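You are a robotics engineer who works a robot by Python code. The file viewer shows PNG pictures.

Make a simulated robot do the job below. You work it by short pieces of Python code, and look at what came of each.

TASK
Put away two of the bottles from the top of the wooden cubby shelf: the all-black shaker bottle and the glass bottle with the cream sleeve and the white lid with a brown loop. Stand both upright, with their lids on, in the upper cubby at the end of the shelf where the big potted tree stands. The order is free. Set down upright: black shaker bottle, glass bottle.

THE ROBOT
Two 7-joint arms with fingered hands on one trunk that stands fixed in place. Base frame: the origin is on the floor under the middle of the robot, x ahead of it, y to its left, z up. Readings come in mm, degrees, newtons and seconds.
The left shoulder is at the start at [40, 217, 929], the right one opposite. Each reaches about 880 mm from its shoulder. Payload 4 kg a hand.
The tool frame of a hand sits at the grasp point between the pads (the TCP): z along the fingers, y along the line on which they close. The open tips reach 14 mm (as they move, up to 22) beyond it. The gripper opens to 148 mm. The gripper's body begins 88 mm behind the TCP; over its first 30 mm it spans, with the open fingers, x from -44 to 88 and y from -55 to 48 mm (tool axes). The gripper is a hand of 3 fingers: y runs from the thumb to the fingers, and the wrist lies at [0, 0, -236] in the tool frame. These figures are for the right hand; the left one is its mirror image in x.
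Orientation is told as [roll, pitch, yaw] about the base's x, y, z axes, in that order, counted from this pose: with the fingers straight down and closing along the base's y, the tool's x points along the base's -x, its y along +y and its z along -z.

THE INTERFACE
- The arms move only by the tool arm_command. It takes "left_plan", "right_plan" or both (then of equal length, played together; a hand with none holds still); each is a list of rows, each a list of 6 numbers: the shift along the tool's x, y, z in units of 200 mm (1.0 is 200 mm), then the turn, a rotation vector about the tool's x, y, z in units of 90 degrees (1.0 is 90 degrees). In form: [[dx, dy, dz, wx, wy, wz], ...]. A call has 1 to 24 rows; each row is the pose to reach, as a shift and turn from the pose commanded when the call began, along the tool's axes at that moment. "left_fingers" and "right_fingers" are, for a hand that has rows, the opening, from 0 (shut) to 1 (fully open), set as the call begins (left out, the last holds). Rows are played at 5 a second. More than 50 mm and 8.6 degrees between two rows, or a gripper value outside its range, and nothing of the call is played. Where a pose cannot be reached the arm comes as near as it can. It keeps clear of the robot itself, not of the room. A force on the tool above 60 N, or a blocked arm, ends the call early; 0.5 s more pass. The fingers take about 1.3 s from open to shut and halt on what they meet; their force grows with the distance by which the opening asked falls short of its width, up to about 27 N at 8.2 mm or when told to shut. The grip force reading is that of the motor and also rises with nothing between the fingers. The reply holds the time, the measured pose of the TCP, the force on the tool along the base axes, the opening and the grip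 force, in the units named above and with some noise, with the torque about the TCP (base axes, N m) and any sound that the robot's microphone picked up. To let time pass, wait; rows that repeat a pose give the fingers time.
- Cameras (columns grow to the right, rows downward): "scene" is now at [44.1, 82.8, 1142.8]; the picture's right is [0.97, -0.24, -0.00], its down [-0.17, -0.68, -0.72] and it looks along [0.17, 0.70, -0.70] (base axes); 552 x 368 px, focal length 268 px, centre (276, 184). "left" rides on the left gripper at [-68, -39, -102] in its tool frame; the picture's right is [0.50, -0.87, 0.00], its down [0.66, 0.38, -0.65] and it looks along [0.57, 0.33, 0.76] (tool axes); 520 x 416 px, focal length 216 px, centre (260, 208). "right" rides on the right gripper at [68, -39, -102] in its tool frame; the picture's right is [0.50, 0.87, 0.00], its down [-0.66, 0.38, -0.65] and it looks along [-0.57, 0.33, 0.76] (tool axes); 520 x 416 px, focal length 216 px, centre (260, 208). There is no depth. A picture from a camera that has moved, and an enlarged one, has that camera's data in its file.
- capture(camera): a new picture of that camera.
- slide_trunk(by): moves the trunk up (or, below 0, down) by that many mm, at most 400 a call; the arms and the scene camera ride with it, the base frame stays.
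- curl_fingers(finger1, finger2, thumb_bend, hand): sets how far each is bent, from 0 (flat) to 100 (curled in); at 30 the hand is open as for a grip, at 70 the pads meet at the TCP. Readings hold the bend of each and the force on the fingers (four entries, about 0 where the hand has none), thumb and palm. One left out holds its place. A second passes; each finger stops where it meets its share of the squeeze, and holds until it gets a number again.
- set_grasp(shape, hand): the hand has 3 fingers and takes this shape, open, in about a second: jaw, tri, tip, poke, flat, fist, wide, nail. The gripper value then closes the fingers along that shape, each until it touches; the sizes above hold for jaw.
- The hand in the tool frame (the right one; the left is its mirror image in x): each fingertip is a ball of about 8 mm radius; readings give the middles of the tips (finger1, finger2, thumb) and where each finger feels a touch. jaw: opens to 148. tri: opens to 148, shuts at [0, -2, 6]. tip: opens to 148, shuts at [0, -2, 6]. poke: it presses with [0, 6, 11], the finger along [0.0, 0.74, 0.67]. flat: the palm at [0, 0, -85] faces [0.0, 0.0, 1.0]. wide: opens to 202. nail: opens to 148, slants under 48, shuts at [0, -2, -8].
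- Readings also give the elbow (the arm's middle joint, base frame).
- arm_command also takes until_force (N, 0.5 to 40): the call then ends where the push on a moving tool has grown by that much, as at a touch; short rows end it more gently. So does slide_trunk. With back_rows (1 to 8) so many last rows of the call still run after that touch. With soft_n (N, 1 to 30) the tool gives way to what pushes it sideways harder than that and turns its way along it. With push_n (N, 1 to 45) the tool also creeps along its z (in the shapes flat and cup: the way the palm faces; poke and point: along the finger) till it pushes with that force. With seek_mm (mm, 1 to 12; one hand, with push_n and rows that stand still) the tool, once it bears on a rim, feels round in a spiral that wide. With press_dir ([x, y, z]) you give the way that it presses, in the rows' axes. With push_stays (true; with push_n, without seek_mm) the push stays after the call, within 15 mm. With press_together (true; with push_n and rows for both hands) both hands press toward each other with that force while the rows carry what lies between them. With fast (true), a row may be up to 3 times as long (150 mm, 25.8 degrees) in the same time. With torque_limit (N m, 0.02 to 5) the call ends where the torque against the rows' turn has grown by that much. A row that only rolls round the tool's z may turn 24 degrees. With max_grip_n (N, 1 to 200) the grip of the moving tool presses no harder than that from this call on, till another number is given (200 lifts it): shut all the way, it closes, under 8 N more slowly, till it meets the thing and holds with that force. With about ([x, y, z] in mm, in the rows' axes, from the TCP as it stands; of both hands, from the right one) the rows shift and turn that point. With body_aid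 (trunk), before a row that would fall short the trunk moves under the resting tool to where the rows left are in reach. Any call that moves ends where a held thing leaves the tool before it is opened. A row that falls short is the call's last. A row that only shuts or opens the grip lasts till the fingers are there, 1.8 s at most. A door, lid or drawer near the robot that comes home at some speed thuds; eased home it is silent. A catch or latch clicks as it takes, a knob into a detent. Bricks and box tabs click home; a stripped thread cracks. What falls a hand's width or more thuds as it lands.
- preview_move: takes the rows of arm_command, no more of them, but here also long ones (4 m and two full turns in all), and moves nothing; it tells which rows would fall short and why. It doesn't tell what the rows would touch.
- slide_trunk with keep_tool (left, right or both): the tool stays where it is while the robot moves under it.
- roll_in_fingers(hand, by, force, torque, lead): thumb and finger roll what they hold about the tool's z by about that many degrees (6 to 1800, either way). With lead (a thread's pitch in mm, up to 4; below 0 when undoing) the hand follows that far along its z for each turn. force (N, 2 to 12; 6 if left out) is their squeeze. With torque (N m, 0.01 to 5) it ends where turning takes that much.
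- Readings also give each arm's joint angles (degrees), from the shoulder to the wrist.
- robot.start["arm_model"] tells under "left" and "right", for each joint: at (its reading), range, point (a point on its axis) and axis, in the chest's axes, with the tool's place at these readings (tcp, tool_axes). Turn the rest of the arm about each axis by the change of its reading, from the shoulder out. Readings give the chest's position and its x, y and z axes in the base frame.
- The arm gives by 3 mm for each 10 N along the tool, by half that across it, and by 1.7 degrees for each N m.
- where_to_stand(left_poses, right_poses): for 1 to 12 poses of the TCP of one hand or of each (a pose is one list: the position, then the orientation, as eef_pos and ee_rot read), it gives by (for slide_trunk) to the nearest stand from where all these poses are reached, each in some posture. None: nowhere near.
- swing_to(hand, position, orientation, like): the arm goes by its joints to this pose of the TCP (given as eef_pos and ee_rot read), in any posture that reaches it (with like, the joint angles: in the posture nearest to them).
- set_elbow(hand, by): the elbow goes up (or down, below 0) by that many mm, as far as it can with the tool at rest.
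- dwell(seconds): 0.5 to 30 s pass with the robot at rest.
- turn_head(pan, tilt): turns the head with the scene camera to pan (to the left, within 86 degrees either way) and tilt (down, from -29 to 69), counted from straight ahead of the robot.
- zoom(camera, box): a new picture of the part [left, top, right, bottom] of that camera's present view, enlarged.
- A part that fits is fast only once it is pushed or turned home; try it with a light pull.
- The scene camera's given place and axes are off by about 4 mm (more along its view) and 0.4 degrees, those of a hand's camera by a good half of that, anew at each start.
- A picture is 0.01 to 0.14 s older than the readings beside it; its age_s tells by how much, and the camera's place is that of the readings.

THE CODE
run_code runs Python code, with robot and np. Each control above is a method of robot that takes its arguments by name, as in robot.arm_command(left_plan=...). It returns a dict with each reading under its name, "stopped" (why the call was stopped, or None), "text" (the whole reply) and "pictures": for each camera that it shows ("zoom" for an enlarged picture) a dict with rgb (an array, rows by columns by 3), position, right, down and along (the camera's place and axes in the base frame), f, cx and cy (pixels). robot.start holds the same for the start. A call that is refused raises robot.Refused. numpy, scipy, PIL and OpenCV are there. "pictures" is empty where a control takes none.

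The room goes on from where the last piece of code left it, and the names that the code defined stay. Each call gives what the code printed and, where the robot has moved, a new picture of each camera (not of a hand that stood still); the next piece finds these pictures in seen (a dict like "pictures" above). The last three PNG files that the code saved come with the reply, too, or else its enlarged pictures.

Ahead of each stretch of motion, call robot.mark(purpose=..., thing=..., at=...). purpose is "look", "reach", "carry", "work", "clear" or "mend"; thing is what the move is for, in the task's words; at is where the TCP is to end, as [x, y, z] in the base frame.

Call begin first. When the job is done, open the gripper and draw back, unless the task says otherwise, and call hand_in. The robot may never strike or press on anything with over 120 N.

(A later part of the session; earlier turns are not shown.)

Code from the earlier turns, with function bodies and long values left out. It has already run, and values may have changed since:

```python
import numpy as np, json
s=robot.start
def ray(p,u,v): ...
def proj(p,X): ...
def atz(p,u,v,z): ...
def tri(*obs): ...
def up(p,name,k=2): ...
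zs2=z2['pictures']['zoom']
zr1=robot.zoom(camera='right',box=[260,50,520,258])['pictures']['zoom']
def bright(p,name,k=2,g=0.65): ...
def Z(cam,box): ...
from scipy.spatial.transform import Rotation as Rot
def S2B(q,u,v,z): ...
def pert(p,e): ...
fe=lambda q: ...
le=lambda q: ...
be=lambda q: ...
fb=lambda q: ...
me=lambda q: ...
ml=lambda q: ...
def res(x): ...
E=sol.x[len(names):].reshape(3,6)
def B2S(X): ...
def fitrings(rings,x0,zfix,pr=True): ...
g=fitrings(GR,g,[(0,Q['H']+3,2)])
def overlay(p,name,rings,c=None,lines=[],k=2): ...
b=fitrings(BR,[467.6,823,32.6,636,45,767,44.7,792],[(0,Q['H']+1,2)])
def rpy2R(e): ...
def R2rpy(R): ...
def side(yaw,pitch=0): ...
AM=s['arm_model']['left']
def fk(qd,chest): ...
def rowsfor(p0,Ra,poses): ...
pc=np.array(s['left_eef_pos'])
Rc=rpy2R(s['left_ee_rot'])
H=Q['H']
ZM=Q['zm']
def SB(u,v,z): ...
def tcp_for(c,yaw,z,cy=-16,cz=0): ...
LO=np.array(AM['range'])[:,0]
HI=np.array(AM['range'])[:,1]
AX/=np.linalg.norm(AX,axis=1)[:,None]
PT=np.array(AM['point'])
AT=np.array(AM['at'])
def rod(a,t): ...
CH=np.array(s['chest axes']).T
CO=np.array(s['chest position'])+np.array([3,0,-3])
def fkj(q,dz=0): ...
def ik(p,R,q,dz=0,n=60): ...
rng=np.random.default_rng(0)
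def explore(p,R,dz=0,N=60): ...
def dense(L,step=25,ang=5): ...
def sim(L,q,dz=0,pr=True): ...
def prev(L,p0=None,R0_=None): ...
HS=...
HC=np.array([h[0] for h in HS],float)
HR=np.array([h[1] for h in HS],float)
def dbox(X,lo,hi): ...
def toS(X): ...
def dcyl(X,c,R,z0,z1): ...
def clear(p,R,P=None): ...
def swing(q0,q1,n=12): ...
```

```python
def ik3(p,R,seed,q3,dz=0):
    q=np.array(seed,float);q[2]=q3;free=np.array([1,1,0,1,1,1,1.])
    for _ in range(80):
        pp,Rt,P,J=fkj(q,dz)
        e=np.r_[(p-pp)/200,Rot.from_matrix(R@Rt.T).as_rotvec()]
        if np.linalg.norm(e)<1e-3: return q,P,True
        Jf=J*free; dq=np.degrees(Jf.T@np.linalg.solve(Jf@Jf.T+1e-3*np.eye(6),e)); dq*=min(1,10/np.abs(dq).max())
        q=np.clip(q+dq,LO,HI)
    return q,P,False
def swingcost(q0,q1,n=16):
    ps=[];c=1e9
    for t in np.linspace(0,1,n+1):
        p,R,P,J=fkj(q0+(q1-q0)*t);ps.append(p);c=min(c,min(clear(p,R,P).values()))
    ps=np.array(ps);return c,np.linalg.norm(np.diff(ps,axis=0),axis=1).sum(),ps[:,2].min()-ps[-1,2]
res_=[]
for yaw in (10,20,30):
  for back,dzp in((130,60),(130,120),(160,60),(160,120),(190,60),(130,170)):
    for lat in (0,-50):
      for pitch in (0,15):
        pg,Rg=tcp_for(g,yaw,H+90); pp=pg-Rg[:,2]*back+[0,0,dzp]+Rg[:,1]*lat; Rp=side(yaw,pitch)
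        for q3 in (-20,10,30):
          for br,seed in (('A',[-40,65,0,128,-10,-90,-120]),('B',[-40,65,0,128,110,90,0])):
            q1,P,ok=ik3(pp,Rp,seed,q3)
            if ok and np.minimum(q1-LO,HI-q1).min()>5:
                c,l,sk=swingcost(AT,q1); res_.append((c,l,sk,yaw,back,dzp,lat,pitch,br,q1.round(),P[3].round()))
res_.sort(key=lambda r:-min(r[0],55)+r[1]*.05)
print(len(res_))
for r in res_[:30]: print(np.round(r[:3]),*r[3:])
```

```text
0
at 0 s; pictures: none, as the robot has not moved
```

```python
for yaw,back,dzp in ((20,0,0),(20,120,40),(30,100,20),(10,120,40)):
    pg,Rg=tcp_for(g,yaw,H+90); pp=pg-Rg[:,2]*back+[0,0,dzp]
    print(yaw,back,pp.round()); explore(pp,Rg,N=50)
```

```text
142.  142. -136.  115. -163.   13.  -62.] elbow [-108.  459.  695.] wrist [155. 550. 724.] marg 1.0
  q [ -38.   38.   44.  115. -164.   13.  -61.] elbow [-108.  460.  696.] wrist [155. 550. 724.] marg 0.0
  q [-42.  42.  42. 115. 164.  12. -26.] elbow [-115.  477.  721.] wrist [155. 550. 724.] marg 0.0
  q [ 137.  137. -138.  115.  158.   13.  -19.] elbow [-116.  480.  726.] wrist [155. 550. 724.] marg 6.0
  q [-66.  60.  39. 115. 107.  37.  34.] elbow [-100.  543.  837.] wrist [155. 550. 724.] marg 0.0
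  q [  83.  107. -129.  115.   98.   62.   41.] elbow [-44. 574. 918.] wrist [155. 550. 724.] marg 18.0
  q [102.  44. 139. 115.  77. 164.  37.] elbow [293. 484. 958.] wrist [155. 550. 724.] marg 0.0
  q [170.  76. 120. 115.  93.  94.  44.] elbow [ 69. 578. 988.] wrist [155. 550. 724.] marg 0.0
  q [-18. 106. -55. 115.  92.  97.  44.] elbow [ 83. 576. 993.] wrist [155. 549. 724.] marg 29.0
20 120 [264. 589. 764.]
  q [  34.   16.  111.  131.  138. -164.  111.] elbow [229. 344. 637.] wrist [ 42. 508. 764.] marg 0.0
  q [-63.  29.  56. 131. -17.  -8. 171.] elbow [-222.  419.  773.] wrist [ 42. 508. 764.] marg 1.0
  q [ -66.   31.   55.  131.  -41.  -10. -163.] elbow [-224.  428.  789.] wrist [ 42. 508. 764.] marg 0.0
  q [  79.  129. -128.  131.  -62.  -55. -107.] elbow [-168.  517.  948.] wrist [ 42. 508. 764.] marg 13.0
  q [  56.  120. -121.  131.  -54.  -78.  -94.] elbow [ -99.  547. 1002.] wrist [ 42. 508. 764.] marg 13.0
  q [ 136.   63.  115.  131.    8. -162.  -26.] elbow [ 149.  557. 1018.] wrist [ 42. 509. 764.] marg 2.0
  q [ -42.  116.  -65.  131.    5. -159.  -29.] elbow [ 144.  558. 1019.] wrist [ 42. 509. 764.] marg 5.0
  q [ 141.   64.  113.  131.   -1. -153.  -35.] elbow [ 135.  560. 1022.] wrist [ 42. 509. 764.] marg 11.0
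  q [ -34.  115.  -70.  131.   -7. -147.  -41.] elbow [ 123.  562. 1026.] wrist [ 42. 509. 764.] marg 13.0
  q [ 154.   66.  106.  131.  -15. -138.  -50.] elbow [ 103.  564. 1031.] wrist [ 42. 509. 764.] marg 13.0
  q [ -17.  113.  -80.  131.  -21. -131.  -57.] elbow [  81.  566. 1035.] wrist [ 42. 508. 764.] marg 13.0
  q [ 170.   68.   96.  131.  -26. -126.  -61.] elbow [  66.  567. 1036.] wrist [ 42. 509. 764.] marg 0.0
  q [   8.  112.  -95.  131.  -35. -113.  -71.] elbow [  25.  567. 1037.] wrist [ 42. 508. 764.] marg 13.0
  q [   2.    9.   91.  131. -135.   95. -158.] elbow [ 54. 307. 571.] wrist [ 42. 508. 764.] marg 13.0
  q [ -16.   11.   80.  131. -123.   69. -142.] elbow [-48. 314. 585.] wrist [ 42. 508. 764.] marg 13.0
  q [ -34.   15.   70.  131. -115.   42. -127.] elbow [-139.  341.  633.] wrist [ 42. 508. 764.] marg 13.0
  q [ -53.   24.   60.  131. -126.   14.  -95.] elbow [-207.  390.  721.] wrist [ 42. 508. 764.] marg 13.0
  q [ -57.   26.   58.  131. -143.    9.  -73.] elbow [-215.  402.  742.] wrist [ 42. 508. 764.] marg 9.0
  q [-63.  29.  56. 131. 164.   8. -18.] elbow [-222.  417.  770.] wrist [ 42. 509. 764.] marg 0.0
  q [ 106.  144. -127.  131.  108.   20.   35.] elbow [-223.  452.  832.] wrist [ 42. 509. 764.] marg 3.0
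  q [  58.  120. -122.  131.   83.   76.   42.] elbow [-104.  546.  999.] wrist [ 42. 509. 764.] marg 13.0
  q [142.  65. 112. 131.  51. 152.  17.] elbow [ 133.  560. 1023.] wrist [ 42. 509. 764.] marg 12.0
  q [ 13. 113. -98. 131.  72. 110.  35.] elbow [  13.  567. 1036.] wrist [ 42. 509. 764.] marg 13.0
30 100 [287. 579. 744.]
code11:25: RuntimeWarning: divide by zero encountered in scalar divide
  m=np.abs(dq).max(); dq*=min(1,20/m)
  q [-22.   8.  65. 136.  62. -47.  88.] elbow [-78. 293. 589.] wrist [ 83. 461. 744.] marg 8.0
  q [  41.    5.  112.  136.  108. -140.   80.] elbow [273. 280. 648.] wrist [ 83. 461. 744.] marg 8.0
  q [-45.  22.  50. 136.  11. -28. 139.] elbow [-175.  377.  678.] wrist [ 83. 461. 744.] marg 8.0
  q [-50.  27.  47. 136.  -7. -29. 161.] elbow [-188.  402.  710.] wrist [ 83. 461. 744.] marg 8.0
  q [ -59.   34.   43.  136.  -27.  -36. -172.] elbow [-195.  441.  759.] wrist [ 83. 461. 744.] marg 0.0
  q [ 120.  145. -137.  136.  -28.  -36. -170.] elbow [-195.  444.  763.] wrist [ 83. 461. 744.] marg 2.0
  q [  17.  105.  -94.  136.  -20. -116.  -85.] elbow [ 21. 578. 990.] wrist [ 83. 461. 744.] marg 8.0
  q [ 130.   66.  133.  136.   24. -163.  -33.] elbow [157. 560. 995.] wrist [ 83. 461. 744.] marg 1.0
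  q [ -50.  114.  -47.  136.   23. -163.  -33.] elbow [157. 560. 995.] wrist [ 83. 461. 744.] marg 1.0
  q [ 130.   66.  133.  136.   23. -163.  -33.] elbow [157. 560. 995.] wrist [ 83. 461. 744.] marg 1.0
  q [ 170.   74.  107.  136.  -11. -128.  -73.] elbow [ 65. 577. 997.] wrist [ 83. 461. 744.] marg 0.0
  q [ 136.   68.  130.  136.   13. -153.  -44.] elbow [138. 565. 997.] wrist [ 83. 461. 744.] marg 8.0
  q [ 170.   74.  107.  136.  -11. -128.  -73.] elbow [ 65. 577. 997.] wrist [ 83. 461. 744.] marg 0.0
  q [ -32.  109.  -58.  136.    0. -141.  -59.] elbow [107. 572. 999.] wrist [ 83. 461. 744.] marg 8.0
  q [   2.    0.   82.  136. -143.   78. -149.] elbow [ 58. 251. 562.] wrist [ 83. 461. 744.] marg 8.0
  q [ -35.   15.   55.  136. -159.   33.  -87.] elbow [-142.  338.  635.] wrist [ 83. 461. 744.] marg 5.0
  q [ 116.  141. -138.  136.  125.   41.   -1.] elbow [-192.  462.  788.] wrist [ 83. 461. 744.] marg 6.0
  q [  61.  110. -125.  136.   91.   95.   19.] elbow [-56. 569. 961.] wrist [ 83. 461. 744.] marg 8.0
  q [  33.  106. -105.  136.   86.  109.   19.] elbow [ -2. 577. 983.] wrist [ 83. 461. 744.] marg 8.0
  q [-48. 114. -48. 136.  59. 159.   3.] elbow [151. 562. 996.] wrist [ 83. 461. 744.] marg 5.0
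  q [-25. 108. -62. 136.  74. 136.  14.] elbow [ 92. 574. 999.] wrist [ 83. 461. 744.] marg 8.0
10 120 [261. 610. 764.]
  q [ -6.  17.  89. 119. 115. -93.  74.] elbow [  6. 353. 588.] wrist [ 29. 569. 764.] marg 25.0
  q [  17.   19.  102.  119.  126. -135.   92.] elbow [136. 366. 605.] wrist [ 29. 569. 764.] marg 25.0
  q [-27.  19.  78. 119. 113. -62.  62.] elbow [-103.  366.  625.] wrist [ 29. 569. 764.] marg 25.0
  q [-59.  30.  63. 119. 143. -19.  19.] elbow [-209.  424.  759.] wrist [ 29. 569. 764.] marg 7.0
  q [-64.  32.  61. 119. 164. -15.  -2.] elbow [-215.  435.  784.] wrist [ 29. 569. 764.] marg 0.0
  q [  94.  137. -124.  119. -109.  -30.  -76.] elbow [-205.  485.  892.] wrist [ 29. 569. 764.] marg 10.0
  q [  75.  128. -124.  119.  -87.  -51.  -81.] elbow [-162.  520.  962.] wrist [ 29. 569. 764.] marg 19.0
  q [ -46.  117.  -68.  119.   -1. -160.  -18.] elbow [ 150.  557. 1015.] wrist [ 29. 569. 764.] marg 4.0
  q [ 135.   63.  111.  119.   -2. -158.  -20.] elbow [ 148.  557. 1016.] wrist [ 29. 569. 764.] marg 6.0
  q [ -12.  113.  -86.  119.  -36. -123.  -51.] elbow [  69.  565. 1040.] wrist [ 29. 569. 764.] marg 25.0
  q [   5.   17.   96.  119. -134.  111. -171.] elbow [ 69. 356. 588.] wrist [ 29. 569. 764.] marg 1.0
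  q [  -7.   17.   89.  119. -120.   91. -161.] elbow [  0. 353. 589.] wrist [ 29. 569. 764.] marg 11.0
  q [  19.   20.  103.  119. -158.  139.  168.] elbow [147. 369. 609.] wrist [ 29. 569. 764.] marg 4.0
  q [ -24.   19.   79.  119. -103.   66. -152.] elbow [-90. 363. 618.] wrist [ 29. 569. 764.] marg 20.0
  q [ -49.   26.   67.  119.  -73.   31. -154.] elbow [-188.  402.  710.] wrist [ 29. 569. 764.] marg 17.0
  q [ -59.   30.   63.  119.  -45.   19. -172.] elbow [-210.  425.  761.] wrist [ 29. 569. 764.] marg 0.0
  q [-66.  33.  60. 119. -12.  15. 159.] elbow [-217.  440.  795.] wrist [ 29. 569. 764.] marg 0.0
  q [132.  63. 113. 119.  35. 164.  17.] elbow [ 155.  556. 1013.] wrist [ 29. 569. 764.] marg 0.0
  q [-48. 117. -67. 119.  35. 164.  17.] elbow [ 155.  556. 1013.] wrist [ 29. 569. 764.] marg 0.0
  q [133.  63. 112. 119.  36. 164.  18.] elbow [ 154.  556. 1013.] wrist [ 29. 569. 764.] marg 0.0
  q [-47. 117. -68. 119.  36. 163.  18.] elbow [ 154.  556. 1013.] wrist [ 29. 569. 764.] marg 1.0
  q [-18. 114. -82. 119.  56. 128.  41.] elbow [  84.  565. 1038.] wrist [ 29. 569. 764.] marg 25.0
  q [  3. 113. -95. 119.  61. 112.  48.] elbow [  34.  565. 1043.] wrist [ 29. 569. 764.] marg 25.0
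at 0 s; pictures: none, as the robot has not moved
```

```python
import time
def pathclear(L,skip=()):
    c={}
    for p,R in dense(L,20,4):
        for k,v in clear(p,R).items(): c[k]=min(c.get(k,1e9),v)
    return {k:round(v) for k,v in c.items()}
t0=time.time()
for yaw in (25,35,45):
  for W1 in ((400,520,960,25,30),(400,560,930,30,20),(440,520,940,20,25),(380,520,900,15,35)):
    pg,Rg=tcp_for(g,yaw,H+90)
    A=[(np.array(W1[:3],float),side(W1[3],W1[4])),(pg-Rg[:,2]*100+[0,0,110],side(yaw,5)),(pg-Rg[:,2]*90+[0,0,10],Rg)]
    L=A+[(pg,Rg),(pg+[0,0,20],Rg),tcp_for(SB(134,-62,0),25,H+110),tcp_for(SB(160,-62,0),25,H-30),tcp_for(SB(200,-62,0),30,ZM+115),tcp_for(SB(240,110,0),38,ZM+110)]
    print(yaw,W1,pathclear([(pc,Rc)]+A),prev(L)[:170]); 
print(time.time()-t0)
sim([(pc,Rc)]+L,AT)
```

```text
25 (400, 520, 960, 25, 30) {'shelf': 17, 'glass': 37, 'black': 211} left hand would fall short: row 2, 3, 4, 6, 7, 8, 9 (row 2: joint 4 at its end (1 is at the shoulder); short by 109.0 mm and 15.0 degrees; another posture of the arm reac
25 (400, 560, 930, 30, 20) {'shelf': 17, 'glass': 23, 'black': 205} left hand would fall short: row 2, 3, 4, 6, 7, 8, 9 (row 2: joint 5 at its end (1 is at the shoulder); short by 134.0 mm and 14.0 degrees; another posture of the arm reac
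25 (440, 520, 940, 20, 25) {'shelf': 17, 'glass': 17, 'black': 211} every row is in reach
25 (380, 520, 900, 15, 35) {'shelf': 17, 'glass': 34, 'black': 211} left hand would fall short: row 7 (row 7: the arm would meet the robot's body; short by 105.0 mm and 0.0 degrees; another posture of the arm reaches the last pose; with b
35 (400, 520, 960, 25, 30) {'shelf': 18, 'glass': 41, 'black': 225} left hand would fall short: row 2, 3, 4, 5, 6, 7, 8, 9 (row 2: joint 4 at its end (1 is at the shoulder); short by 125.0 mm and 20.0 degrees; another posture of the arm r
35 (400, 560, 930, 30, 20) {'shelf': 18, 'glass': 24, 'black': 206} left hand would fall short: row 2, 3, 4, 5, 6, 7, 8, 9 (row 2: joint 5 at its end (1 is at the shoulder); short by 139.0 mm and 16.0 degrees; another posture of the arm r
35 (440, 520, 940, 20, 25) {'shelf': 18, 'glass': 21, 'black': 222} left hand would fall short: row 2, 3, 4, 5, 6, 7, 8, 9 (row 2: joint 4, 5 at its end (1 is at the shoulder); short by 137.0 mm and 19.0 degrees; another posture of the ar
35 (380, 520, 900, 15, 35) {'shelf': 18, 'glass': 38, 'black': 225} left hand would fall short: row 2, 3, 4, 5, 6, 7, 8, 9 (row 2: joint 4 at its end (1 is at the shoulder); short by 82.0 mm and 25.0 degrees; another posture of the arm re
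45 (400, 520, 960, 25, 30) {'shelf': 18, 'glass': 44, 'black': 237} left hand would fall short: row 2, 3, 4, 5, 6, 7, 8, 9 (row 2: joint 4 at its end (1 is at the shoulder); short by 125.0 mm and 24.0 degrees; another posture of the arm r
45 (400, 560, 930, 30, 20) {'shelf': 18, 'glass': 26, 'black': 206} left hand would fall short: row 2, 3, 4, 5, 6, 7, 8, 9 (row 2: joint 5 at its end (1 is at the shoulder); short by 134.0 mm and 20.0 degrees; another posture of the arm r
45 (440, 520, 940, 20, 25) {'shelf': 18, 'glass': 25, 'black': 227} left hand would fall short: row 2, 3, 4, 5, 6, 7, 8, 9 (row 2: joint 5 at its end (1 is at the shoulder); short by 139.0 mm and 26.0 degrees; another posture of the arm r
45 (380, 520, 900, 15, 35) {'shelf': 18, 'glass': 41, 'black': 234} left hand would fall short: row 2, 3, 4, 5, 6, 7, 8, 9 (row 2: joint 4 at its end (1 is at the shoulder); short by 81.0 mm and 32.0 degrees; another posture of the arm re
4.390544414520264
    True [380. 520. 900.] q [  63.  116.  -48.  135. -127.   62.  -55.] elb [ -71.  557. 1008.] wr [ 193.  470. 1035.]
    False [300. 556. 834.] q [ 147.  147. -113.  144. -164.   66.  -81.] elb [-107.  440.  677.] wr [101. 472. 860.]
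    False [307. 563. 734.] q [ 143.  147. -120.  144. -164.   70.  -81.] elb [-177.  439.  733.] wr [ 87. 462. 823.]
    False [371. 626. 724.] q [ 152.  147. -131.  120. -164.   36.  -78.] elb [-79. 436. 658.] wr [164. 536. 754.]
    False [371. 626. 744.] q [ 153.  147. -129.  122. -164.   41.  -81.] elb [-73. 436. 656.] wr [163. 532. 771.]
    False [272. 526. 744.] q [ 116.  147. -123.  139. -164.   22.  -53.] elb [-212.  438.  782.] wr [ 64. 480. 793.]
    False [290. 507. 604.] q [ 126.  147. -146.  117. -164.   -4.  -55.] elb [-184.  431.  733.] wr [ 74. 499. 651.]
    False [317. 478. 474.] q [ 128.  147. -147.  120. -164.   19.  -64.] elb [-177.  431.  725.] wr [ 89. 487. 659.]
    False [465. 571. 469.] q [ 160.  147. -147.  103. -164.   41.  -85.] elb [-36. 431. 639.] wr [220. 540. 661.]
at 0 s; pictures: scene
```

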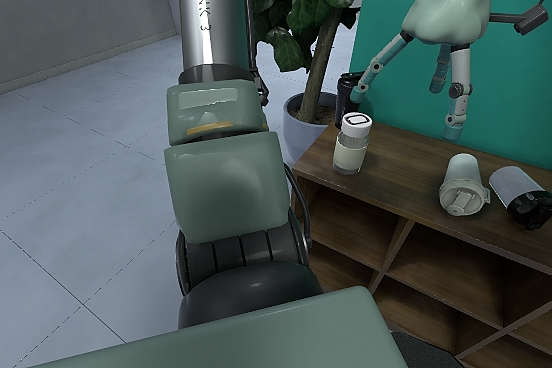

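```python
def ikf(p,R,seed,j,val,dz=0):
    q=np.array(seed,float);q[j]=val;free=np.ones(7);free[j]=0
    for _ in range(80):
        pp,Rt,P,J=fkj(q,dz)
        e=np.r_[(p-pp)/200,Rot.from_matrix(R@Rt.T).as_rotvec()]
        if np.linalg.norm(e)<1e-3: return q,P,True
        Jf=J*free; dq=np.degrees(Jf.T@np.linalg.solve(Jf@Jf.T+1e-3*np.eye(6),e)); dq*=min(1,10/max(1e-9,np.abs(dq).max()))
        q=np.clip(q+dq,LO,HI)
    return q,P,False
res_=[]
for yaw in (15,25):
  pg,Rg=tcp_for(g,yaw,H+90); pre=pg-Rg[:,2]*85
  for back in (110,140,170):
   for dzp in (20,60,110,160,200):
    for lat in (0,-40):
      for pitch in (0,15):
        pp=pg-Rg[:,2]*back+[0,0,dzp]+Rg[:,1]*lat; Rp=side(yaw,pitch)
        for q1v in (-10,10):
          for br,seed in (('A',[0,110,-85,131,-25,-120,-70]),('B',[0,110,-85,131,75,120,30])):
            q1,P,ok=ikf(pp,Rp,seed,0,q1v)
            if ok and np.minimum(q1-LO,HI-q1).min()>3:
                c,l,sk=swingcost(AT,q1); res_.append((c,l+np.linalg.norm(pp-pre),sk,yaw,back,dzp,lat,pitch,br,q1.round(),P[3].round()))
res_.sort(key=lambda r:-min(r[0],50)+r[1]*.05)
print(len(res_))
for br in 'AB':
  for r in [r for r in res_ if r[8]==br][:10]: print(np.round(r[:3]),*r[3:])
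```

```text
201
[ 28. 454. -46.] 15 110 110 -40 15 A [ 10. 137. -87. 140. -48. -76. -76.] [   2.  491. 1168.]
[ 20. 559. -58.] 15 170 110 0 15 A [  10.  138. -103.  134.  -59.  -87.  -62.] [  -7.  486. 1171.]
[ 15. 515. -49.] 15 140 110 0 15 A [ 10. 137. -96. 133. -57. -81. -65.] [  -3.  489. 1169.]
[  9. 433. -26.] 15 110 60 -40 15 A [ 10. 127. -89. 138. -46. -81. -82.] [  10.  529. 1118.]
[  9. 513. -75.] 15 110 110 -40 15 A [-10. 138. -84. 140. -41. -98. -61.] [  90.  486. 1172.]
[ 10. 533. -60.] 15 140 110 -40 0 A [  10.  125.  -98.  139.  -44. -109.  -70.] [   6.  533. 1110.]
[ 12. 578. -71.] 15 170 110 -40 0 A [  10.  125. -106.  140.  -46. -116.  -67.] [   3.  533. 1109.]
[  5. 482. -40.] 15 110 110 0 15 A [ 10. 136. -89. 132. -54. -75. -67.] [   1.  493. 1165.]
[  8. 593. -79.] 15 140 110 -40 0 A [ -10.  124.  -90.  139.  -31. -130.  -55.] [  75.  536. 1106.]
[ -0. 454. -23.] 15 110 60 0 15 A [ 10. 127. -91. 130. -51. -79. -73.] [   8.  527. 1120.]
[ 57. 658.   0.] 15 170 110 0 15 B [  10.  138. -103.  134.   70.   87.   67.] [  -7.  486. 1171.]
[ 56. 668.   0.] 15 170 60 -40 15 B [  10.  128. -103.  141.   73.   93.   49.] [   2.  525. 1122.]
[ 59. 670.   0.] 15 170 60 -40 0 B [  10.  115. -107.  136.   54.  121.   29.] [  12.  561. 1053.]
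[ 51. 681.   0.] 15 170 20 -40 0 B [-10. 107. -93. 132.  46. 137.  16.] [  55.  576. 1002.]
[ 63. 682.   0.] 15 170 110 0 0 B [  10.  126. -106.  132.   57.  115.   45.] [   2.  531. 1113.]
[ 48. 657.   0.] 15 170 20 -40 0 B [  10.  108. -108.  132.   53.  124.   24.] [  19.  575. 1008.]
[ 57. 696.   0.] 15 170 20 -40 15 B [-10. 118. -94. 138.  65. 113.  37.] [  66.  555. 1069.]
[ 56. 696.   0.] 15 170 110 0 15 B [ -10.  135. -100.  134.   61.  112.   58.] [  79.  499. 1160.]
[ 60. 697.   0.] 15 170 60 -40 0 B [-10. 114. -95. 136.  44. 138.  18.] [  61.  565. 1044.]
[ 73. 699.   0.] 15 170 110 -40 0 B [  10.  125. -106.  140.   57.  116.   37.] [   3.  533. 1109.]
at 0 s; pictures: none, as the robot has not moved
```

```python
def swingcost(q0,q1,dz=0,n=16):
    ps=[];c=1e9
    for t in np.linspace(0,1,n+1):
        p,R,P,J=fkj(q0+(q1-q0)*t,dz);ps.append(p);c=min(c,min(clear(p,R,P).values()))
    ps=np.array(ps);d=ps[-1]-ps[0];d/=np.linalg.norm(d);w=ps-ps[0]
    return c,np.linalg.norm(np.diff(ps,axis=0),axis=1).sum(),ps[:,2].min()-ps[-1,2],np.linalg.norm(w-np.outer(w@d,d),axis=1).max()
res_=[]
for dz in (0,50):
 for yaw in (30,40,50):
  pg,Rg=tcp_for(g,yaw,H+90); pre=pg-Rg[:,2]*85
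  for back in (100,130):
   for dzp in (15,45,80):
    for lat in (0,-30):
        pitch=0
        pp=pg-Rg[:,2]*back+[0,0,dzp]+Rg[:,1]*lat; Rp=side(yaw,pitch)
        for q2v in (22,35,50):
          for br,seed in (('A',[-40,40,30,131,-15,-60,-160]),('B',[-40,40,30,131,130,60,-25])):
            q1,P,ok=ikf(pp,Rp,seed,1,q2v,dz)
            if ok and np.minimum(q1-LO,HI-q1).min()>3:
                c,l,sk,dev=swingcost(AT,q1,dz); res_.append((c,l+np.linalg.norm(pp-pre),sk,dev,dz,yaw,back,dzp,lat,br,q1.round(),P[3].round()))
res_.sort(key=lambda r:-min(r[0],45)+r[1]*.05)
print(len(res_))
for dz in (0,50):
 for br in 'AB':
  for r in [r for r in res_ if r[9]==br and r[4]==dz][:8]: print(np.round(r[:4]),*r[4:])
```

```text
73
[  5. 597.   0. 205.] 0 30 100 15 0 A [ -60.   35.   42.  136.  -30.  -36. -168.] [-194.  444.  763.]
[ 28. 945.   0. 136.] 0 30 130 15 0 B [-54.  22.  47. 138. 155.  25. -31.] [-212.  375.  716.]
[ 26. 913.   0. 131.] 0 30 100 45 0 B [-60.  35.  48. 139. 143.  37. -17.] [-196.  446.  767.]
[  5. 871.   0. 147.] 0 30 100 15 -30 B [-55.  35.  38. 139. 133.  42. -16.] [-181.  442.  743.]
[  1. 856.   0. 137.] 0 30 100 15 0 B [-60.  35.  42. 136. 131.  36.  -7.] [-194.  444.  763.]
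[ 44. 628.   0. 222.] 50 30 130 45 -30 A [ -62.   35.   32.  139.  -41.  -45. -159.] [-202.  441.  819.]
[ 42. 626.   0. 213.] 50 50 130 15 -30 A [ -34.   35.    3.  141.  -30.  -90. -164.] [-101.  429.  714.]
[ 39. 626.   0. 217.] 50 50 130 15 -30 A [ -34.   50.   -9.  141.  -21. -111. -145.] [-64. 495. 762.]
[ 39. 619.   0. 218.] 50 40 130 15 -30 A [ -49.   35.   16.  140.  -37.  -67. -162.] [-160.  434.  761.]
[ 38. 638.   0. 219.] 50 50 130 15 0 A [ -41.   35.    9.  141.  -31.  -85. -162.] [-131.  431.  735.]
[ 36. 642.   0. 226.] 50 50 130 15 0 A [ -43.   50.   -1.  141.  -24. -105. -143.] [-95. 497. 784.]
[ 36. 631.   0. 224.] 50 40 130 15 0 A [ -55.   35.   21.  138.  -39.  -62. -157.] [-180.  436.  785.]
[ 32. 627.   0. 228.] 50 40 130 15 -30 A [ -53.   50.    7.  140.  -33.  -87. -144.] [-124.  500.  813.]
[ 44. 847.   0. 169.] 50 50 130 15 0 B [-42.  35.   9. 141. 100.  85. -31.] [-131.  431.  735.]
[ 43. 843.   0. 176.] 50 50 130 15 0 B [-43.  50.  -1. 141.  90. 105. -29.] [-95. 497. 784.]
[ 44. 863.   0. 160.] 50 50 130 15 0 B [-38.  22.  18. 141. 109.  68. -36.] [-141.  363.  695.]
[ 42. 850.   0. 169.] 50 50 130 15 -30 B [-34.  35.   3. 141.  97.  90. -37.] [-101.  429.  714.]
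[ 42. 863.   0. 162.] 50 50 130 15 -30 B [-32.  22.  12. 141. 106.  73. -41.] [-112.  361.  677.]
[ 37. 849.   0. 175.] 50 50 130 15 -30 B [-34.  50.  -8. 141.  88. 111. -36.] [-64. 495. 762.]
[ 34. 870.   0. 154.] 50 40 130 15 0 B [-48.  22.  29. 138. 121.  45. -21.] [-187.  368.  734.]
[ 38. 948.   0. 137.] 50 40 100 45 0 B [-41.  22.  36. 139. 140.  45. -40.] [-155.  371.  709.]
at 0 s; pictures: none, as the robot has not moved
```

```python
def route(par):
    yaw=par['yaw']; pg,Rg=tcp_for(g,yaw,H+90); pb,Rb=tcp_for(b,42,H+90)
    A=[(np.array(par['W1'][:3]),side(*par['W1'][3:])),(np.array(par['W2'][:3]),side(*par['W2'][3:])),(pg-Rg[:,2]*85+[0,0,8],Rg)]
    B=[(pg,Rg),(pg+[0,0,20],Rg),tcp_for(SB(150,-62,0),par['yr'],H+110),tcp_for(SB(200,-62,0),32,ZM+115),tcp_for(SB(240,110,0),38,ZM+110),tcp_for(SB(240,110,0),38,ZM+90),
       tcp_for(SB(200,-45,0),32,ZM+100),tcp_for(SB(90,-45,0),32,H+110),(pb,Rb),tcp_for(SB(90,-65,0),32,H+110),tcp_for(SB(105,-65,0),35,ZM+115),tcp_for(SB(105,100,0),42,ZM+100)]
    return A,B
def lower(L,dz): return [(p-[0,0,dz],R) for p,R in L]
good=[];t0=time.time();ntry={0:0,50:0}
while time.time()-t0<100:
    dz=[0,50][rng.integers(2)]
    par=dict(dz=dz,yaw=rng.uniform(20,45),yr=rng.uniform(22,35))
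    par['W1']=[rng.uniform(330,480),rng.uniform(350,520),rng.uniform(820,960),rng.uniform(-25,30),rng.uniform(20,70)]
    par['W2']=[rng.uniform(280,400),rng.uniform(430,560),rng.uniform(750,850),rng.uniform(0,40),rng.uniform(0,30)]
    A,B=route(par); st=(pc+[0,0,dz],Rc)
    c=pathclear([st]+A)
    if c['glass']<24 or c['shelf']<14: continue
    ntry[dz]+=1
    tx=prev(lower(A+B,dz))
    if 'every row' in tx:
        good.append(par); print(dz,round(par['yaw']),round(par['yr']),np.round(par['W1']),np.round(par['W2']),c)
print(ntry,len(good))
```

```text
50 37 23 [431. 486. 960.  -6.  22.] [323. 506. 804.   1.   1.] {'shelf': 16, 'glass': 26, 'black': 222}
50 30 27 [452. 371. 959.  27.  64.] [339. 545. 795.   6.  26.] {'shelf': 15, 'glass': 27, 'black': 197}
{0: 57, 50: 63} 2
at 0 s; pictures: scene
```

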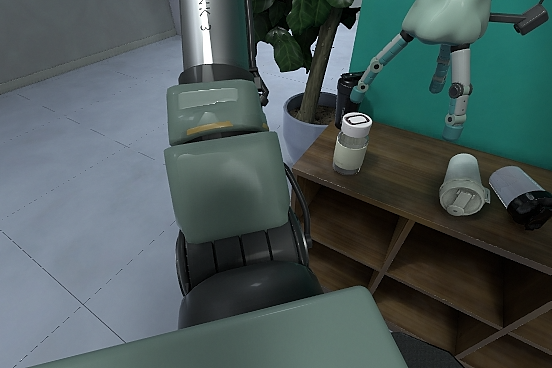

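```python
def simmarg(L,q,dz):
    m=np.full(7,1e9);okall=True;m6=1e9
    for p,R in dense(L,40,8):
        q,P,ok=ik(p,R,q,dz,n=15);okall&=ok;m=np.minimum(m,np.minimum(q-LO,HI-q));m6=min(m6,abs(q[5]))
    return okall,m.round(),round(m6)
res_=[];t0=time.time()
while time.time()-t0<45:
    dz=[0,55][rng.integers(2)]; yaw=rng.uniform(28,45)
    pg,Rg=tcp_for(g,yaw,H+90); pre=pg-Rg[:,2]*85+[0,0,5]
    pp=np.array([rng.uniform(270,350),rng.uniform(450,560),rng.uniform(730,790)]); y2=rng.uniform(10,45); pt=rng.uniform(0,12); Rp=side(y2,pt)
    if clear(pp,Rp)['glass']<40: continue
    q1,P,ok=ikf(pp,Rp,[-45,40,25,135,-25,-60,-160],1,rng.uniform(30,65),dz)
    if not ok or np.minimum(q1-LO,HI-q1).min()<4: continue
    c,l,sk,dev=swingcost(AT,q1,dz,10)
    if c<40 or dev>185: continue
    c2=pathclear([(pp,Rp),(pre,Rg)])
    if c2['glass']<20: continue
    res_.append((c,l+np.linalg.norm(pp-pre),dev,dz,yaw,pp,y2,pt,q1,P[3]))
res_.sort(key=lambda r:-min(r[0],55)+r[1]*.1+r[2]*.2)
print(len(res_))
for dz in (0,55):
  for r in [r for r in res_ if r[3]==dz][:8]:
    A,B=route(dict(yaw=r[4],yr=30,W1=[0]*5,W2=[0]*5))
    print(np.round(r[:5]),r[5].round(),round(r[6]),round(r[7]),r[8].round(),r[9].round(),simmarg([(r[5],side(r[6],r[7])),A[2]]+B,r[8],dz))
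```

```text
0
at 0 s; pictures: none, as the robot has not moved
```

```python
res_=[];t0=time.time();cnt=[0,0,0]
while time.time()-t0<40:
    dz=[0,55][rng.integers(2)]
    q1=np.array([rng.uniform(-55,0),rng.uniform(30,85),rng.uniform(-30,40),rng.uniform(115,139),0,0,0])
    p,R,P,J=fkj(np.r_[q1[:4],0,-60,0],dz)
    y2=rng.uniform(0,45);pt=rng.uniform(0,15);Rp=side(y2,pt); pp=P[5]+Rp[:,2]*235.5
    cnt[0]+=1
    if not(725<pp[2]<860) or min(clear(pp,Rp).values())<25 or np.linalg.norm(pp[:2]-g[:2])>190 or B2S(pp)[1]>40: continue
    for br,w in (('A',[-20,-80,-150]),('B',[110,80,-20])):
        q,P,ok=ikf(pp,Rp,np.r_[q1[:4],w],1,q1[1],dz)
        if not ok or np.minimum(q-LO,HI-q).min()<4: continue
        cnt[1]+=1
        c,l,sk,dev=swingcost(AT,q,dz,10)
        res_.append((c,l,dev,dz,br,pp,y2,pt,q,P[3]))
print(cnt)
res_.sort(key=lambda r:-min(r[0],50)+max(r[2]-180,0)+0.05*r[1]+0.1*np.linalg.norm(r[5]-[310,575,730]))
for dz in (0,55):
 for br in 'AB':
  for r in [r for r in res_ if r[3]==dz and r[4]==br][:6]:
    print(np.round(r[:4]),r[4],r[5].round(),round(r[6]),round(r[7]),r[8].round(),r[9].round())
```

```text
[22421, 568, 0]
[ 58. 425. 165.   0.] A [456. 473. 775.] 1 0 [ -50.   66.   31.  128.  -31.  -30. -158.] [-41. 559. 822.]
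[ 57. 420. 153.   0.] A [467. 460. 774.] 19 0 [ -17.   77.  -11.  137.  -10.  -80. -148.] [ 45. 572. 834.]
[ 62. 448. 175.   0.] A [453. 455. 779.] 12 1 [ -40.   72.   15.  138.  -15.  -62. -157.] [ -2. 568. 828.]
[ 51. 452. 172.   0.] A [470. 463. 767.] 13 5 [ -38.   80.   11.  136.   -9.  -67. -150.] [ 31. 579. 863.]
[ 46. 413. 145.   0.] A [459. 473. 763.] 25 1 [  -3.   79.  -30.  137.   -5.  -94. -139.] [ 66. 574. 842.]
[ 48. 456. 163.   0.] A [467. 464. 764.] 28 3 [  -4.   67.  -18.  139.    2.  -94. -156.] [ 62. 551. 774.]
[ 58. 759. 169.   0.] B [456. 473. 775.] 1 0 [-50.  66.  31. 128. 134.  30.   7.] [-41. 559. 822.]
[ 52. 833. 168.   0.] B [438. 473. 773.] 7 5 [-53.  66.  34. 136. 148.  42. -11.] [-49. 558. 827.]
[ 53. 831. 175.   0.] B [430. 459. 782.] 2 5 [-55.  63.  39. 137. 156.  34. -15.] [-65. 552. 821.]
[ 62. 811. 169.   0.] B [453. 455. 779.] 12 1 [-40.  72.  16. 138. 132.  62. -10.] [ -2. 568. 828.]
[ 63. 845. 162.   0.] B [457. 470. 779.] 17 4 [-42.  79.  15. 139. 131.  74.  -9.] [ 25. 579. 863.]
[ 57. 821. 152.   0.] B [467. 460. 774.] 19 0 [-17.  77. -11. 137. 124.  80. -13.] [ 45. 572. 834.]
[ 50. 463. 174.  55.] A [415. 475. 767.] 22 1 [ -35.   60.    3.  135.  -25.  -69. -155.] [-37. 536. 818.]
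[ 55. 438. 157.  55.] A [412. 452. 771.] 12 1 [ -48.   84.   -4.  135.  -32.  -83. -124.] [ 35. 581. 934.]
[ 54. 448. 169.  55.] A [427. 474. 783.] 14 0 [ -38.   56.   15.  133.  -27.  -48. -166.] [-58. 524. 808.]
[ 58. 412. 148.  55.] A [428. 442. 774.] 3 2 [ -45.   60.   17.  132.  -35.  -36. -161.] [-61. 538. 836.]
[ 49. 440. 159.  55.] A [420. 459. 765.] 18 8 [ -32.   84.  -14.  139.  -14.  -87. -132.] [ 44. 580. 927.]
[ 67. 433. 161.  55.] A [424. 454. 784.] 13 0 [ -43.   75.    2.  136.  -30.  -72. -138.] [  2. 571. 893.]
[ 55. 719. 177.  55.] B [412. 452. 771.] 12 1 [-48.  84.  -4. 135. 100.  83.   8.] [ 35. 581. 934.]
[ 67. 740. 172.  55.] B [424. 454. 784.] 13 0 [-43.  75.   2. 136. 110.  72.   2.] [  2. 571. 893.]
[ 44. 679. 179.  55.] B [374. 440. 758.] 9 0 [-54.  59.  12. 136. 104.  54.   6.] [-86. 535. 850.]
[ 58. 737. 173.  55.] B [428. 442. 774.] 3 2 [-45.  60.  17. 132. 126.  36.   1.] [-61. 538. 836.]
[ 55. 769. 171.  55.] B [417. 472. 806.] 13 1 [-52.  68.  21. 137. 121.  59.  -2.] [-43. 560. 880.]
[ 48. 749. 169.  55.] B [410. 475. 804.] 5 1 [-55.  58.  31. 133. 129.  32.   4.] [-87. 537. 858.]
at 0 s; pictures: none, as the robot has not moved
```

```python
res_=[];t0=time.time()
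while time.time()-t0<70:
    dz=[0,50][rng.integers(2)]
    q1=np.array([rng.uniform(-45,10),rng.uniform(25,80),rng.uniform(-45,30),rng.uniform(120,139),0,0,0])
    p,R,P,J=fkj(np.r_[q1[:4],0,-60,0],dz)
    y2=rng.uniform(20,60);pt=rng.uniform(0,6);Rp=side(y2,pt); pp=P[5]+Rp[:,2]*235.5
    if not(735<pp[2]<790) or not(100<np.linalg.norm(pp[:2]-g[:2])<170) or not (320<pp[0]<420) or pp[1]>600: continue
    if min(clear(pp,Rp).values())<30: continue
    for br,w in (('A',[-20,-80,-150]),('B',[110,80,-20])):
        q,P,ok=ikf(pp,Rp,np.r_[q1[:4],w],1,q1[1],dz)
        if not ok or np.minimum(q-LO,HI-q).min()<4: continue
        c,l,sk,dev=swingcost(AT,q,dz,10)
        res_.append((c,l,dev,dz,br,pp,y2,pt,q,P[3]))
print(len(res_))
res_.sort(key=lambda r:-min(r[0],45)+max(r[2]-185,0)+0.05*r[1]+0.2*np.linalg.norm(r[5]-[340,540,730]))
for dz in (0,50):
 for br in 'AB':
  for r in [r for r in res_ if r[3]==dz and r[4]==br][:5]:
    A,B=route(dict(yaw=50,yr=32,W1=[0]*5,W2=[0]*5))
    print(np.round(r[:4]),r[4],r[5].round(),round(r[6]),round(r[7]),r[8].round(),r[9].round(),simmarg([(r[5],side(r[6],r[7])),A[2]]+B,r[8],dz))
```

```text
954
[ 41. 556. 197.   0.] A [417. 481. 757.] 57 0 [   9.   48.  -27.  136.    8. -140. -147.] [109. 482. 681.] (False, array([  0.,  31., 103.,   0.,  51.,  27.,   7.]), 13)
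[ 47. 570. 198.   0.] A [419. 472. 763.] 58 3 [   8.   39.  -18.  138.    2. -133. -164.] [114. 438. 643.] (False, array([  0.,  31., 103.,   0.,  51.,  36.,   7.]), 13)
[ 35. 547. 194.   0.] A [417. 475. 752.] 54 2 [   4.   45.  -20.  139.    1. -129. -158.] [ 90. 469. 664.] (False, array([  0.,  31., 103.,   0.,  51.,  38.,   7.]), 13)
[ 38. 565. 198.   0.] A [416. 485. 754.] 56 3 [   4.   43.  -17.  138.    2. -128. -161.] [ 91. 462. 658.] (False, array([  0.,  31., 103.,   0.,  51.,  39.,   7.]), 13)
[ 37. 581. 202.   0.] A [409. 502. 753.] 57 4 [   7.   55.  -25.  138.   20. -143. -139.] [ 98. 510. 711.] (False, array([  0.,  31., 103.,   0.,  51.,  26.,   7.]), 13)
[ 24. 851. 134.   0.] B [401. 496. 763.] 60 2 [  1.  25.  -0. 139.  95. 108. -79.] [ 81. 374. 597.] (False, array([  0.,  10.,  78.,   0.,  31.,  58., 105.]), 10)
[ 23. 833. 136.   0.] B [408. 482. 767.] 58 1 [  2.  30.  -7. 139.  91. 115. -77.] [ 86. 399. 611.] (False, array([  0.,  10.,  78.,   0.,  31.,  50., 103.]), 10)
[ 12. 831. 148.   0.] B [392. 491. 748.] 58 0 [  2.  48. -22. 139.  80. 137. -72.] [ 79. 484. 677.] (False, array([ 0., 17., 69.,  0., 31.,  0., 95.]), 71)
[ 16. 869. 139.   0.] B [419. 505. 767.] 57 2 [  2.  34.  -4. 137.  98. 112. -73.] [ 84. 421. 624.] (False, array([  0.,  10.,  78.,   0.,  31.,  54., 107.]), 10)
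[ 17. 827. 139.   0.] B [416. 471. 762.] 56 0 [  2.  31.  -9. 138.  92. 112. -74.] [ 83. 403. 613.] (False, array([  0.,  10.,  78.,   0.,  31.,  52., 106.]), 10)
[ 45. 465. 179.  50.] A [393. 472. 761.] 21 0 [ -43.   70.   -2.  137.  -29.  -82. -138.] [-18. 562. 865.] (True, array([  0.,  45., 113.,   5.,  59.,  64.,  25.]), 26)
[ 49. 468. 183.  50.] A [388. 467. 765.] 21 1 [ -45.   71.   -1.  139.  -28.  -83. -138.] [-19. 563. 871.] (True, array([  0.,  45., 113.,   5.,  59.,  64.,  25.]), 26)
[ 46. 444. 164.  50.] A [403. 471. 762.] 24 0 [ -28.   76.  -19.  137.  -22.  -94. -131.] [ 23. 571. 878.] (True, array([  0.,  45., 113.,   5.,  59.,  49.,  25.]), 26)
[ 48. 472. 184.  50.] A [398. 476. 767.] 21 2 [ -44.   78.   -3.  138.  -22.  -88. -132.] [ 10. 575. 899.] (True, array([  0.,  45., 113.,   5.,  59.,  58.,  25.]), 26)
[ 49. 474. 183.  50.] A [397. 474. 768.] 22 1 [ -38.   52.   10.  138.  -25.  -62. -166.] [-71. 508. 784.] (True, array([  0.,  45., 114.,   5.,  59.,  87.,   6.]), 26)
[ 41. 801. 165.  50.] B [336. 495. 745.] 59 1 [-18.  33.  -6. 139.  87. 110. -57.] [-23. 415. 675.] (True, array([  0.,  44., 114.,   5.,  47.,  56., 113.]), 27)
[ 43. 802. 169.  50.] B [348. 470. 736.] 60 4 [-12.  34. -15. 139.  80. 122. -64.] [  9. 417. 671.] (False, array([  0.,  31., 102.,   5.,  37.,   3., 105.]), 35)
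[ 39. 824. 158.  50.] B [347. 518. 764.] 59 0 [-16.  46. -11. 138.  86. 123. -56.] [  3. 477. 721.] (False, array([  0.,  31., 102.,   5.,  37.,   3., 105.]), 35)
[ 45. 751. 171.  50.] B [393. 472. 761.] 21 0 [-43.  70.  -2. 137. 104.  82.  -5.] [-18. 562. 865.] (True, array([  0.,  44., 114.,   5.,  47.,  64., 113.]), 27)
[ 46. 766. 168.  50.] B [360. 455. 749.] 59 0 [ -7.  37. -23. 137.  72. 129. -67.] [ 36. 428. 677.] (False, array([  0.,  31.,  92.,   5.,  37.,  13., 105.]), 35)
at 0 s; pictures: none, as the robot has not moved
```

```python
DZ=65
best=[];t0=time.time()
yg=50; pg,Rg=tcp_for(g,yg,H+90); pre=pg-Rg[:,2]*85+[0,0,5]
while time.time()-t0<40:
    pp=np.array([rng.uniform(345,410),rng.uniform(455,510),rng.uniform(745,775)]); y2=rng.uniform(20,50); Rp=side(y2,0)
    q,P,ok=ikf(pp,Rp,[-28,70,-15,137,-22,-94,-131],1,rng.uniform(55,75),DZ)
    if not ok or q[3]>138.5 or np.minimum(q-LO,HI-q).min()<5: continue
    c,l,sk,dev=swingcost(AT,q,DZ,10)
    best.append((c,l+np.linalg.norm(pp-pre),dev,pp,y2,q,P[3]))
best.sort(key=lambda r:-min(r[0],50)*2+max(r[2]-175,0)*2+0.2*r[1]-0.3*r[4])
for r in best[:8]: print(np.round(r[:3]),r[3].round(),round(r[4]),r[5].round(),r[6].round())
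r=best[0]
A,B=route(dict(yaw=yg,yr=35,W1=[0]*5,W2=[0]*5))
sim([(r[3],side(r[4])),A[2]]+B,r[5],DZ)
print(robot.where_to_stand(left_poses=[list(p-[0,0,DZ])+list(R2rpy(side(np.degrees(np.arctan2(R[1,2],R[0,2])),0.5))) for p,R in B])['text'])
```

```text
[ 55. 559. 136.] [407. 458. 771.] 32 [  18.   75.  -68.  138.   -3. -124. -119.] [ 92. 563. 878.]
[ 58. 565. 138.] [406. 464. 774.] 35 [  25.   75.  -75.  138.    3. -130. -114.] [103. 562. 881.]
[ 50. 575. 147.] [409. 476. 770.] 37 [  18.   74.  -66.  136.    3. -127. -117.] [ 95. 561. 874.]
[ 51. 568. 153.] [403. 466. 767.] 27 [ -14.   75.  -35.  137.  -18. -103. -130.] [ 40. 566. 876.]
[ 56. 569. 150.] [409. 462. 772.] 27 [ -11.   75.  -36.  137.  -16. -103. -131.] [ 45. 565. 874.]
[ 55. 588. 147.] [405. 466. 772.] 39 [  28.   72.  -77.  138.   11. -139. -110.] [115. 557. 872.]
[ 52. 583. 159.] [408. 473. 768.] 34 [  -3.   71.  -42.  136.   -8. -114. -129.] [ 59. 557. 853.]
[ 55. 596. 158.] [407. 472. 774.] 40 [  15.   71.  -60.  137.    6. -132. -119.] [ 94. 554. 855.]
    True [315. 560. 732.] q [  -2.   80.  -60.  131.   14. -144.  -88.] elb [ 55. 573. 902.] wr [164. 380. 732.]
    True [370. 625. 724.] q [   9.   82.  -63.  118.    5. -118.  -99.] elb [ 68. 576. 919.] wr [218. 445. 724.]
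    True [370. 625. 744.] q [   9.   85.  -62.  121.    7. -119. -100.] elb [ 66. 579. 936.] wr [218. 445. 744.]
    True [281. 513. 744.] q [  -6.   85.  -73.  138.   -5. -142.  -85.] elb [ 46. 580. 932.] wr [ 87. 378. 744.]
    True [317. 478. 474.] q [   4.   48.  -83.   78.  -22. -119.  -81.] elb [ 66. 467. 724.] wr [117. 353. 474.]
    True [465. 571. 469.] q [ 24.  41. -89.  50. -21. -91. -85.] elb [163. 436. 723.] wr [279. 426. 469.]
    True [465. 571. 449.] q [ 24.  36. -91.  39. -23. -88. -81.] elb [169. 409. 705.] wr [279. 426. 449.]
    True [329. 490. 459.] q [   6.   46.  -85.   71.  -22. -115.  -80.] elb [ 76. 458. 717.] wr [129. 365. 459.]
    True [251. 568. 744.] q [ -10.   94.  -79.  130.  -10. -138.  -70.] elb [ 48. 584. 985.] wr [ 51. 443. 744.]
    True [457. 836. 724.] q [  14.   77.  -51.   62.  -41.  -49. -101.] elb [ 88. 568. 892.] wr [282. 678. 724.]
    True [237. 554. 744.] q [ -14.   92.  -78.  132.   -7. -145.  -67.] elb [ 46. 584. 976.] wr [ 37. 429. 744.]
    True [247. 542. 474.] q [  -3.   52.  -82.   74.  -19. -122.  -69.] elb [ 33. 485. 741.] wr [ 53. 407. 474.]
    True [361. 658. 459.] q [ 15.  46. -89.  44. -20. -92. -71.] elb [114. 460. 726.] wr [186. 500. 459.]
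by: None
at 0 s; pictures: scene
```

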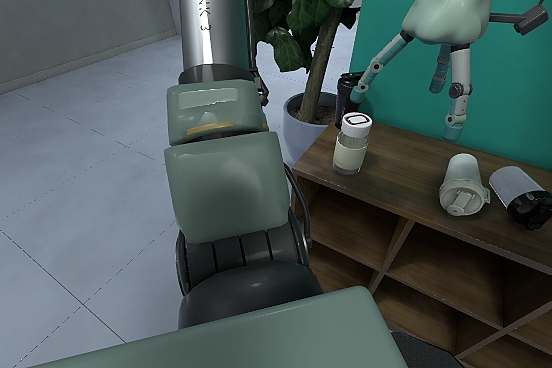

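```python
def pose(p,R): return [float(x) for x in list(p)+[0,-90,np.degrees(np.arctan2(R[1,2],R[0,2]))]]
print(np.abs(rpy2R(pose(*B[0])[3:])-B[0][1]).max())
for p,R in B:
    print(np.round(pose(p,R)),robot.where_to_stand(left_poses=[pose(p,R)])['text'],'| lowered',robot.where_to_stand(left_poses=[pose(p-[0,0,DZ],R)])['text'])
print(robot.where_to_stand(left_poses=[pose(p,R) for p,R in B])['text'])
```

```text
2.220446049250313e-16
[370. 625. 724.   0. -90.  50.] by: 0.0 | lowered by: 0.0
[370. 625. 744.   0. -90.  50.] by: 0.0 | lowered by: 0.0
[281. 513. 744.   0. -90.  35.] by: 100.0 | lowered by: 0.0
[317. 478. 474.   0. -90.  32.] by: 0.0 | lowered by: -100.0
[465. 571. 469.   0. -90.  38.] by: -100.0 | lowered by: -100.0
[465. 571. 449.   0. -90.  38.] by: -100.0 | lowered by: -100.0
[329. 490. 459.   0. -90.  32.] by: 0.0 | lowered by: -100.0
[251. 568. 744.   0. -90.  32.] by: 0.0 | lowered by: 0.0
[457. 836. 724.   0. -90.  42.] by: -100.0 | lowered by: -100.0
[237. 554. 744.   0. -90.  32.] by: 0.0 | lowered by: 0.0
[247. 542. 474.   0. -90.  35.] by: 0.0 | lowered by: -100.0
[361. 658. 459.   0. -90.  42.] by: -100.0 | lowered by: -100.0
by: None
at 0 s; pictures: scene
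```

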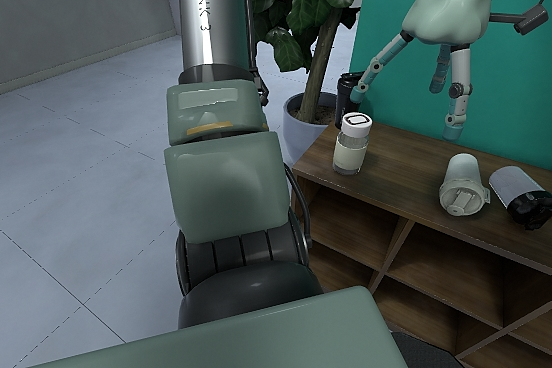

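```python
DZ=60
for par in good:
    A,B=route(par)
    print(prev(lower(A,50)+lower(B[:3],50)+lower(B[3:],DZ+10)))
pS=np.array([404,470,766.]);RS=side(28)
qS,P,ok=ikf(pS,RS,[-14,75,-35,137,-18,-103,-130],1,72,DZ); print(qS.round(1),ok,swingcost(AT,qS,DZ))
for t in np.linspace(0,1,9):
    p,R,P,J=fkj(AT+(qS-AT)*t,DZ); print(p.round(),R[:,2].round(2),P[3].round(),{k:round(v) for k,v in clear(p,R,P).items()})
```

```text
left hand would fall short: row 13 (row 13: the arm would meet the robot's body; short by 7.0 mm and 0.0 degrees; another posture of the arm reaches the last pose; with body_aid the robot looks for a place from which the rows are in reach)
every row is in reach
[ -19.3   72.   -26.1  136.9  -18.2  -99.6 -134.1] True (np.float64(49.97166457099411), np.float64(448.0668471564519), np.float64(0.0), np.float64(163.81881844234667))
[ 334.  403. 1011.] [ 0.  0. -1.] [  65.  481. 1241.] {'shelf': 361, 'glass': 241, 'black': 374}
[389. 390. 949.] [ 0.19 -0.19 -0.96] [  76.  514. 1200.] {'shelf': 285, 'glass': 179, 'black': 360}
[436. 363. 906.] [ 0.39 -0.39 -0.83] [  84.  541. 1155.] {'shelf': 216, 'glass': 161, 'black': 352}
[474. 341. 883.] [ 0.58 -0.52 -0.62] [  86.  562. 1107.] {'shelf': 174, 'glass': 174, 'black': 335}
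[501. 339. 871.] [ 0.77 -0.52 -0.38] [  84.  575. 1056.] {'shelf': 151, 'glass': 151, 'black': 312}
[512. 360. 858.] [ 0.91 -0.37 -0.16] [  77.  583. 1005.] {'shelf': 135, 'glass': 122, 'black': 315}
[500. 398. 835.] [ 0.99 -0.11 -0.03] [ 65. 582. 954.] {'shelf': 112, 'glass': 119, 'black': 321}
[464. 440. 801.] [0.98 0.19 0.01] [ 48. 575. 905.] {'shelf': 79, 'glass': 105, 'black': 281}
[404. 470. 766.] [ 0.88  0.47 -0.  ] [ 27. 561. 859.] {'shelf': 50, 'glass': 54, 'black': 267}
at 0 s; pictures: scene
```

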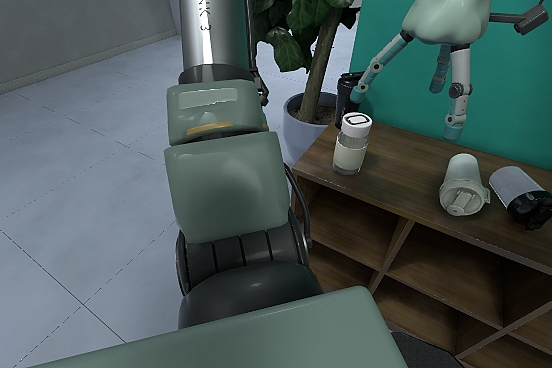

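```python
sp=pert(zs2,E[0]); rp=pert(zr1,E[2])
k1=tri((sp,804/2,251/2),(rp,526/2,571/2)); print('cream cap',k1,B2S(k1[0]))
for nm,uv,zz in (('lid centre',(826,208),H+48),('base centre',(832,105),H+38),('left rim',(755,200),H+48),('top rim',(828,152),H+96)):
    X=atz(sp,uv[0]/2,uv[1]/2,zz);print(nm,X.round(),B2S(X).round())
cA=atz(sp,826/2,208/2,H+48);cB=atz(sp,832/2,105/2,H+38)
def dseg(X,A,B):
    d=B-A;t=np.clip((X-A)@d/(d@d),0,1);return np.linalg.norm(X-A-np.outer(t,d),axis=1)
_clear0=clear
def clear(p,R,P=None):
    c=_clear0(p,R,P); c['cream']=(dseg(p+HC@R.T,cA,cB)-HR-55).min(); return c
for t in np.linspace(0.5,1,11):
    p,R,P,J=fkj(AT+(qS-AT)*t,DZ); print(p.round(),{k:round(v) for k,v in clear(p,R,P).items()})
```

```text
cream cap (array([550.5, 382.2, 656.7]), [0.6, 0.6]) [417.77222396  38.66350203]
lid centre [570. 399. 682.] [420.  64.]
base centre [676. 511. 672.] [416. 218.]
left rim [523. 419. 682.] [372.  45.]
top rim [556. 413. 730.] [400.  65.]
[501. 339. 871.] {'shelf': 151, 'glass': 151, 'black': 312, 'cream': 73}
[507. 345. 867.] {'shelf': 145, 'glass': 135, 'black': 310, 'cream': 62}
[511. 354. 861.] {'shelf': 139, 'glass': 125, 'black': 312, 'cream': 52}
[511. 367. 854.] {'shelf': 132, 'glass': 120, 'black': 319, 'cream': 43}
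[508. 382. 846.] {'shelf': 123, 'glass': 121, 'black': 326, 'cream': 37}
[500. 398. 835.] {'shelf': 112, 'glass': 119, 'black': 321, 'cream': 36}
[489. 415. 822.] {'shelf': 100, 'glass': 113, 'black': 305, 'cream': 43}
[473. 432. 809.] {'shelf': 86, 'glass': 109, 'black': 288, 'cream': 59}
[453. 447. 794.] {'shelf': 73, 'glass': 94, 'black': 275, 'cream': 82}
[430. 460. 780.] {'shelf': 60, 'glass': 73, 'black': 268, 'cream': 81}
[404. 470. 766.] {'shelf': 50, 'glass': 54, 'black': 267, 'cream': 82}
at 0 s; pictures: none, as the robot has not moved
```

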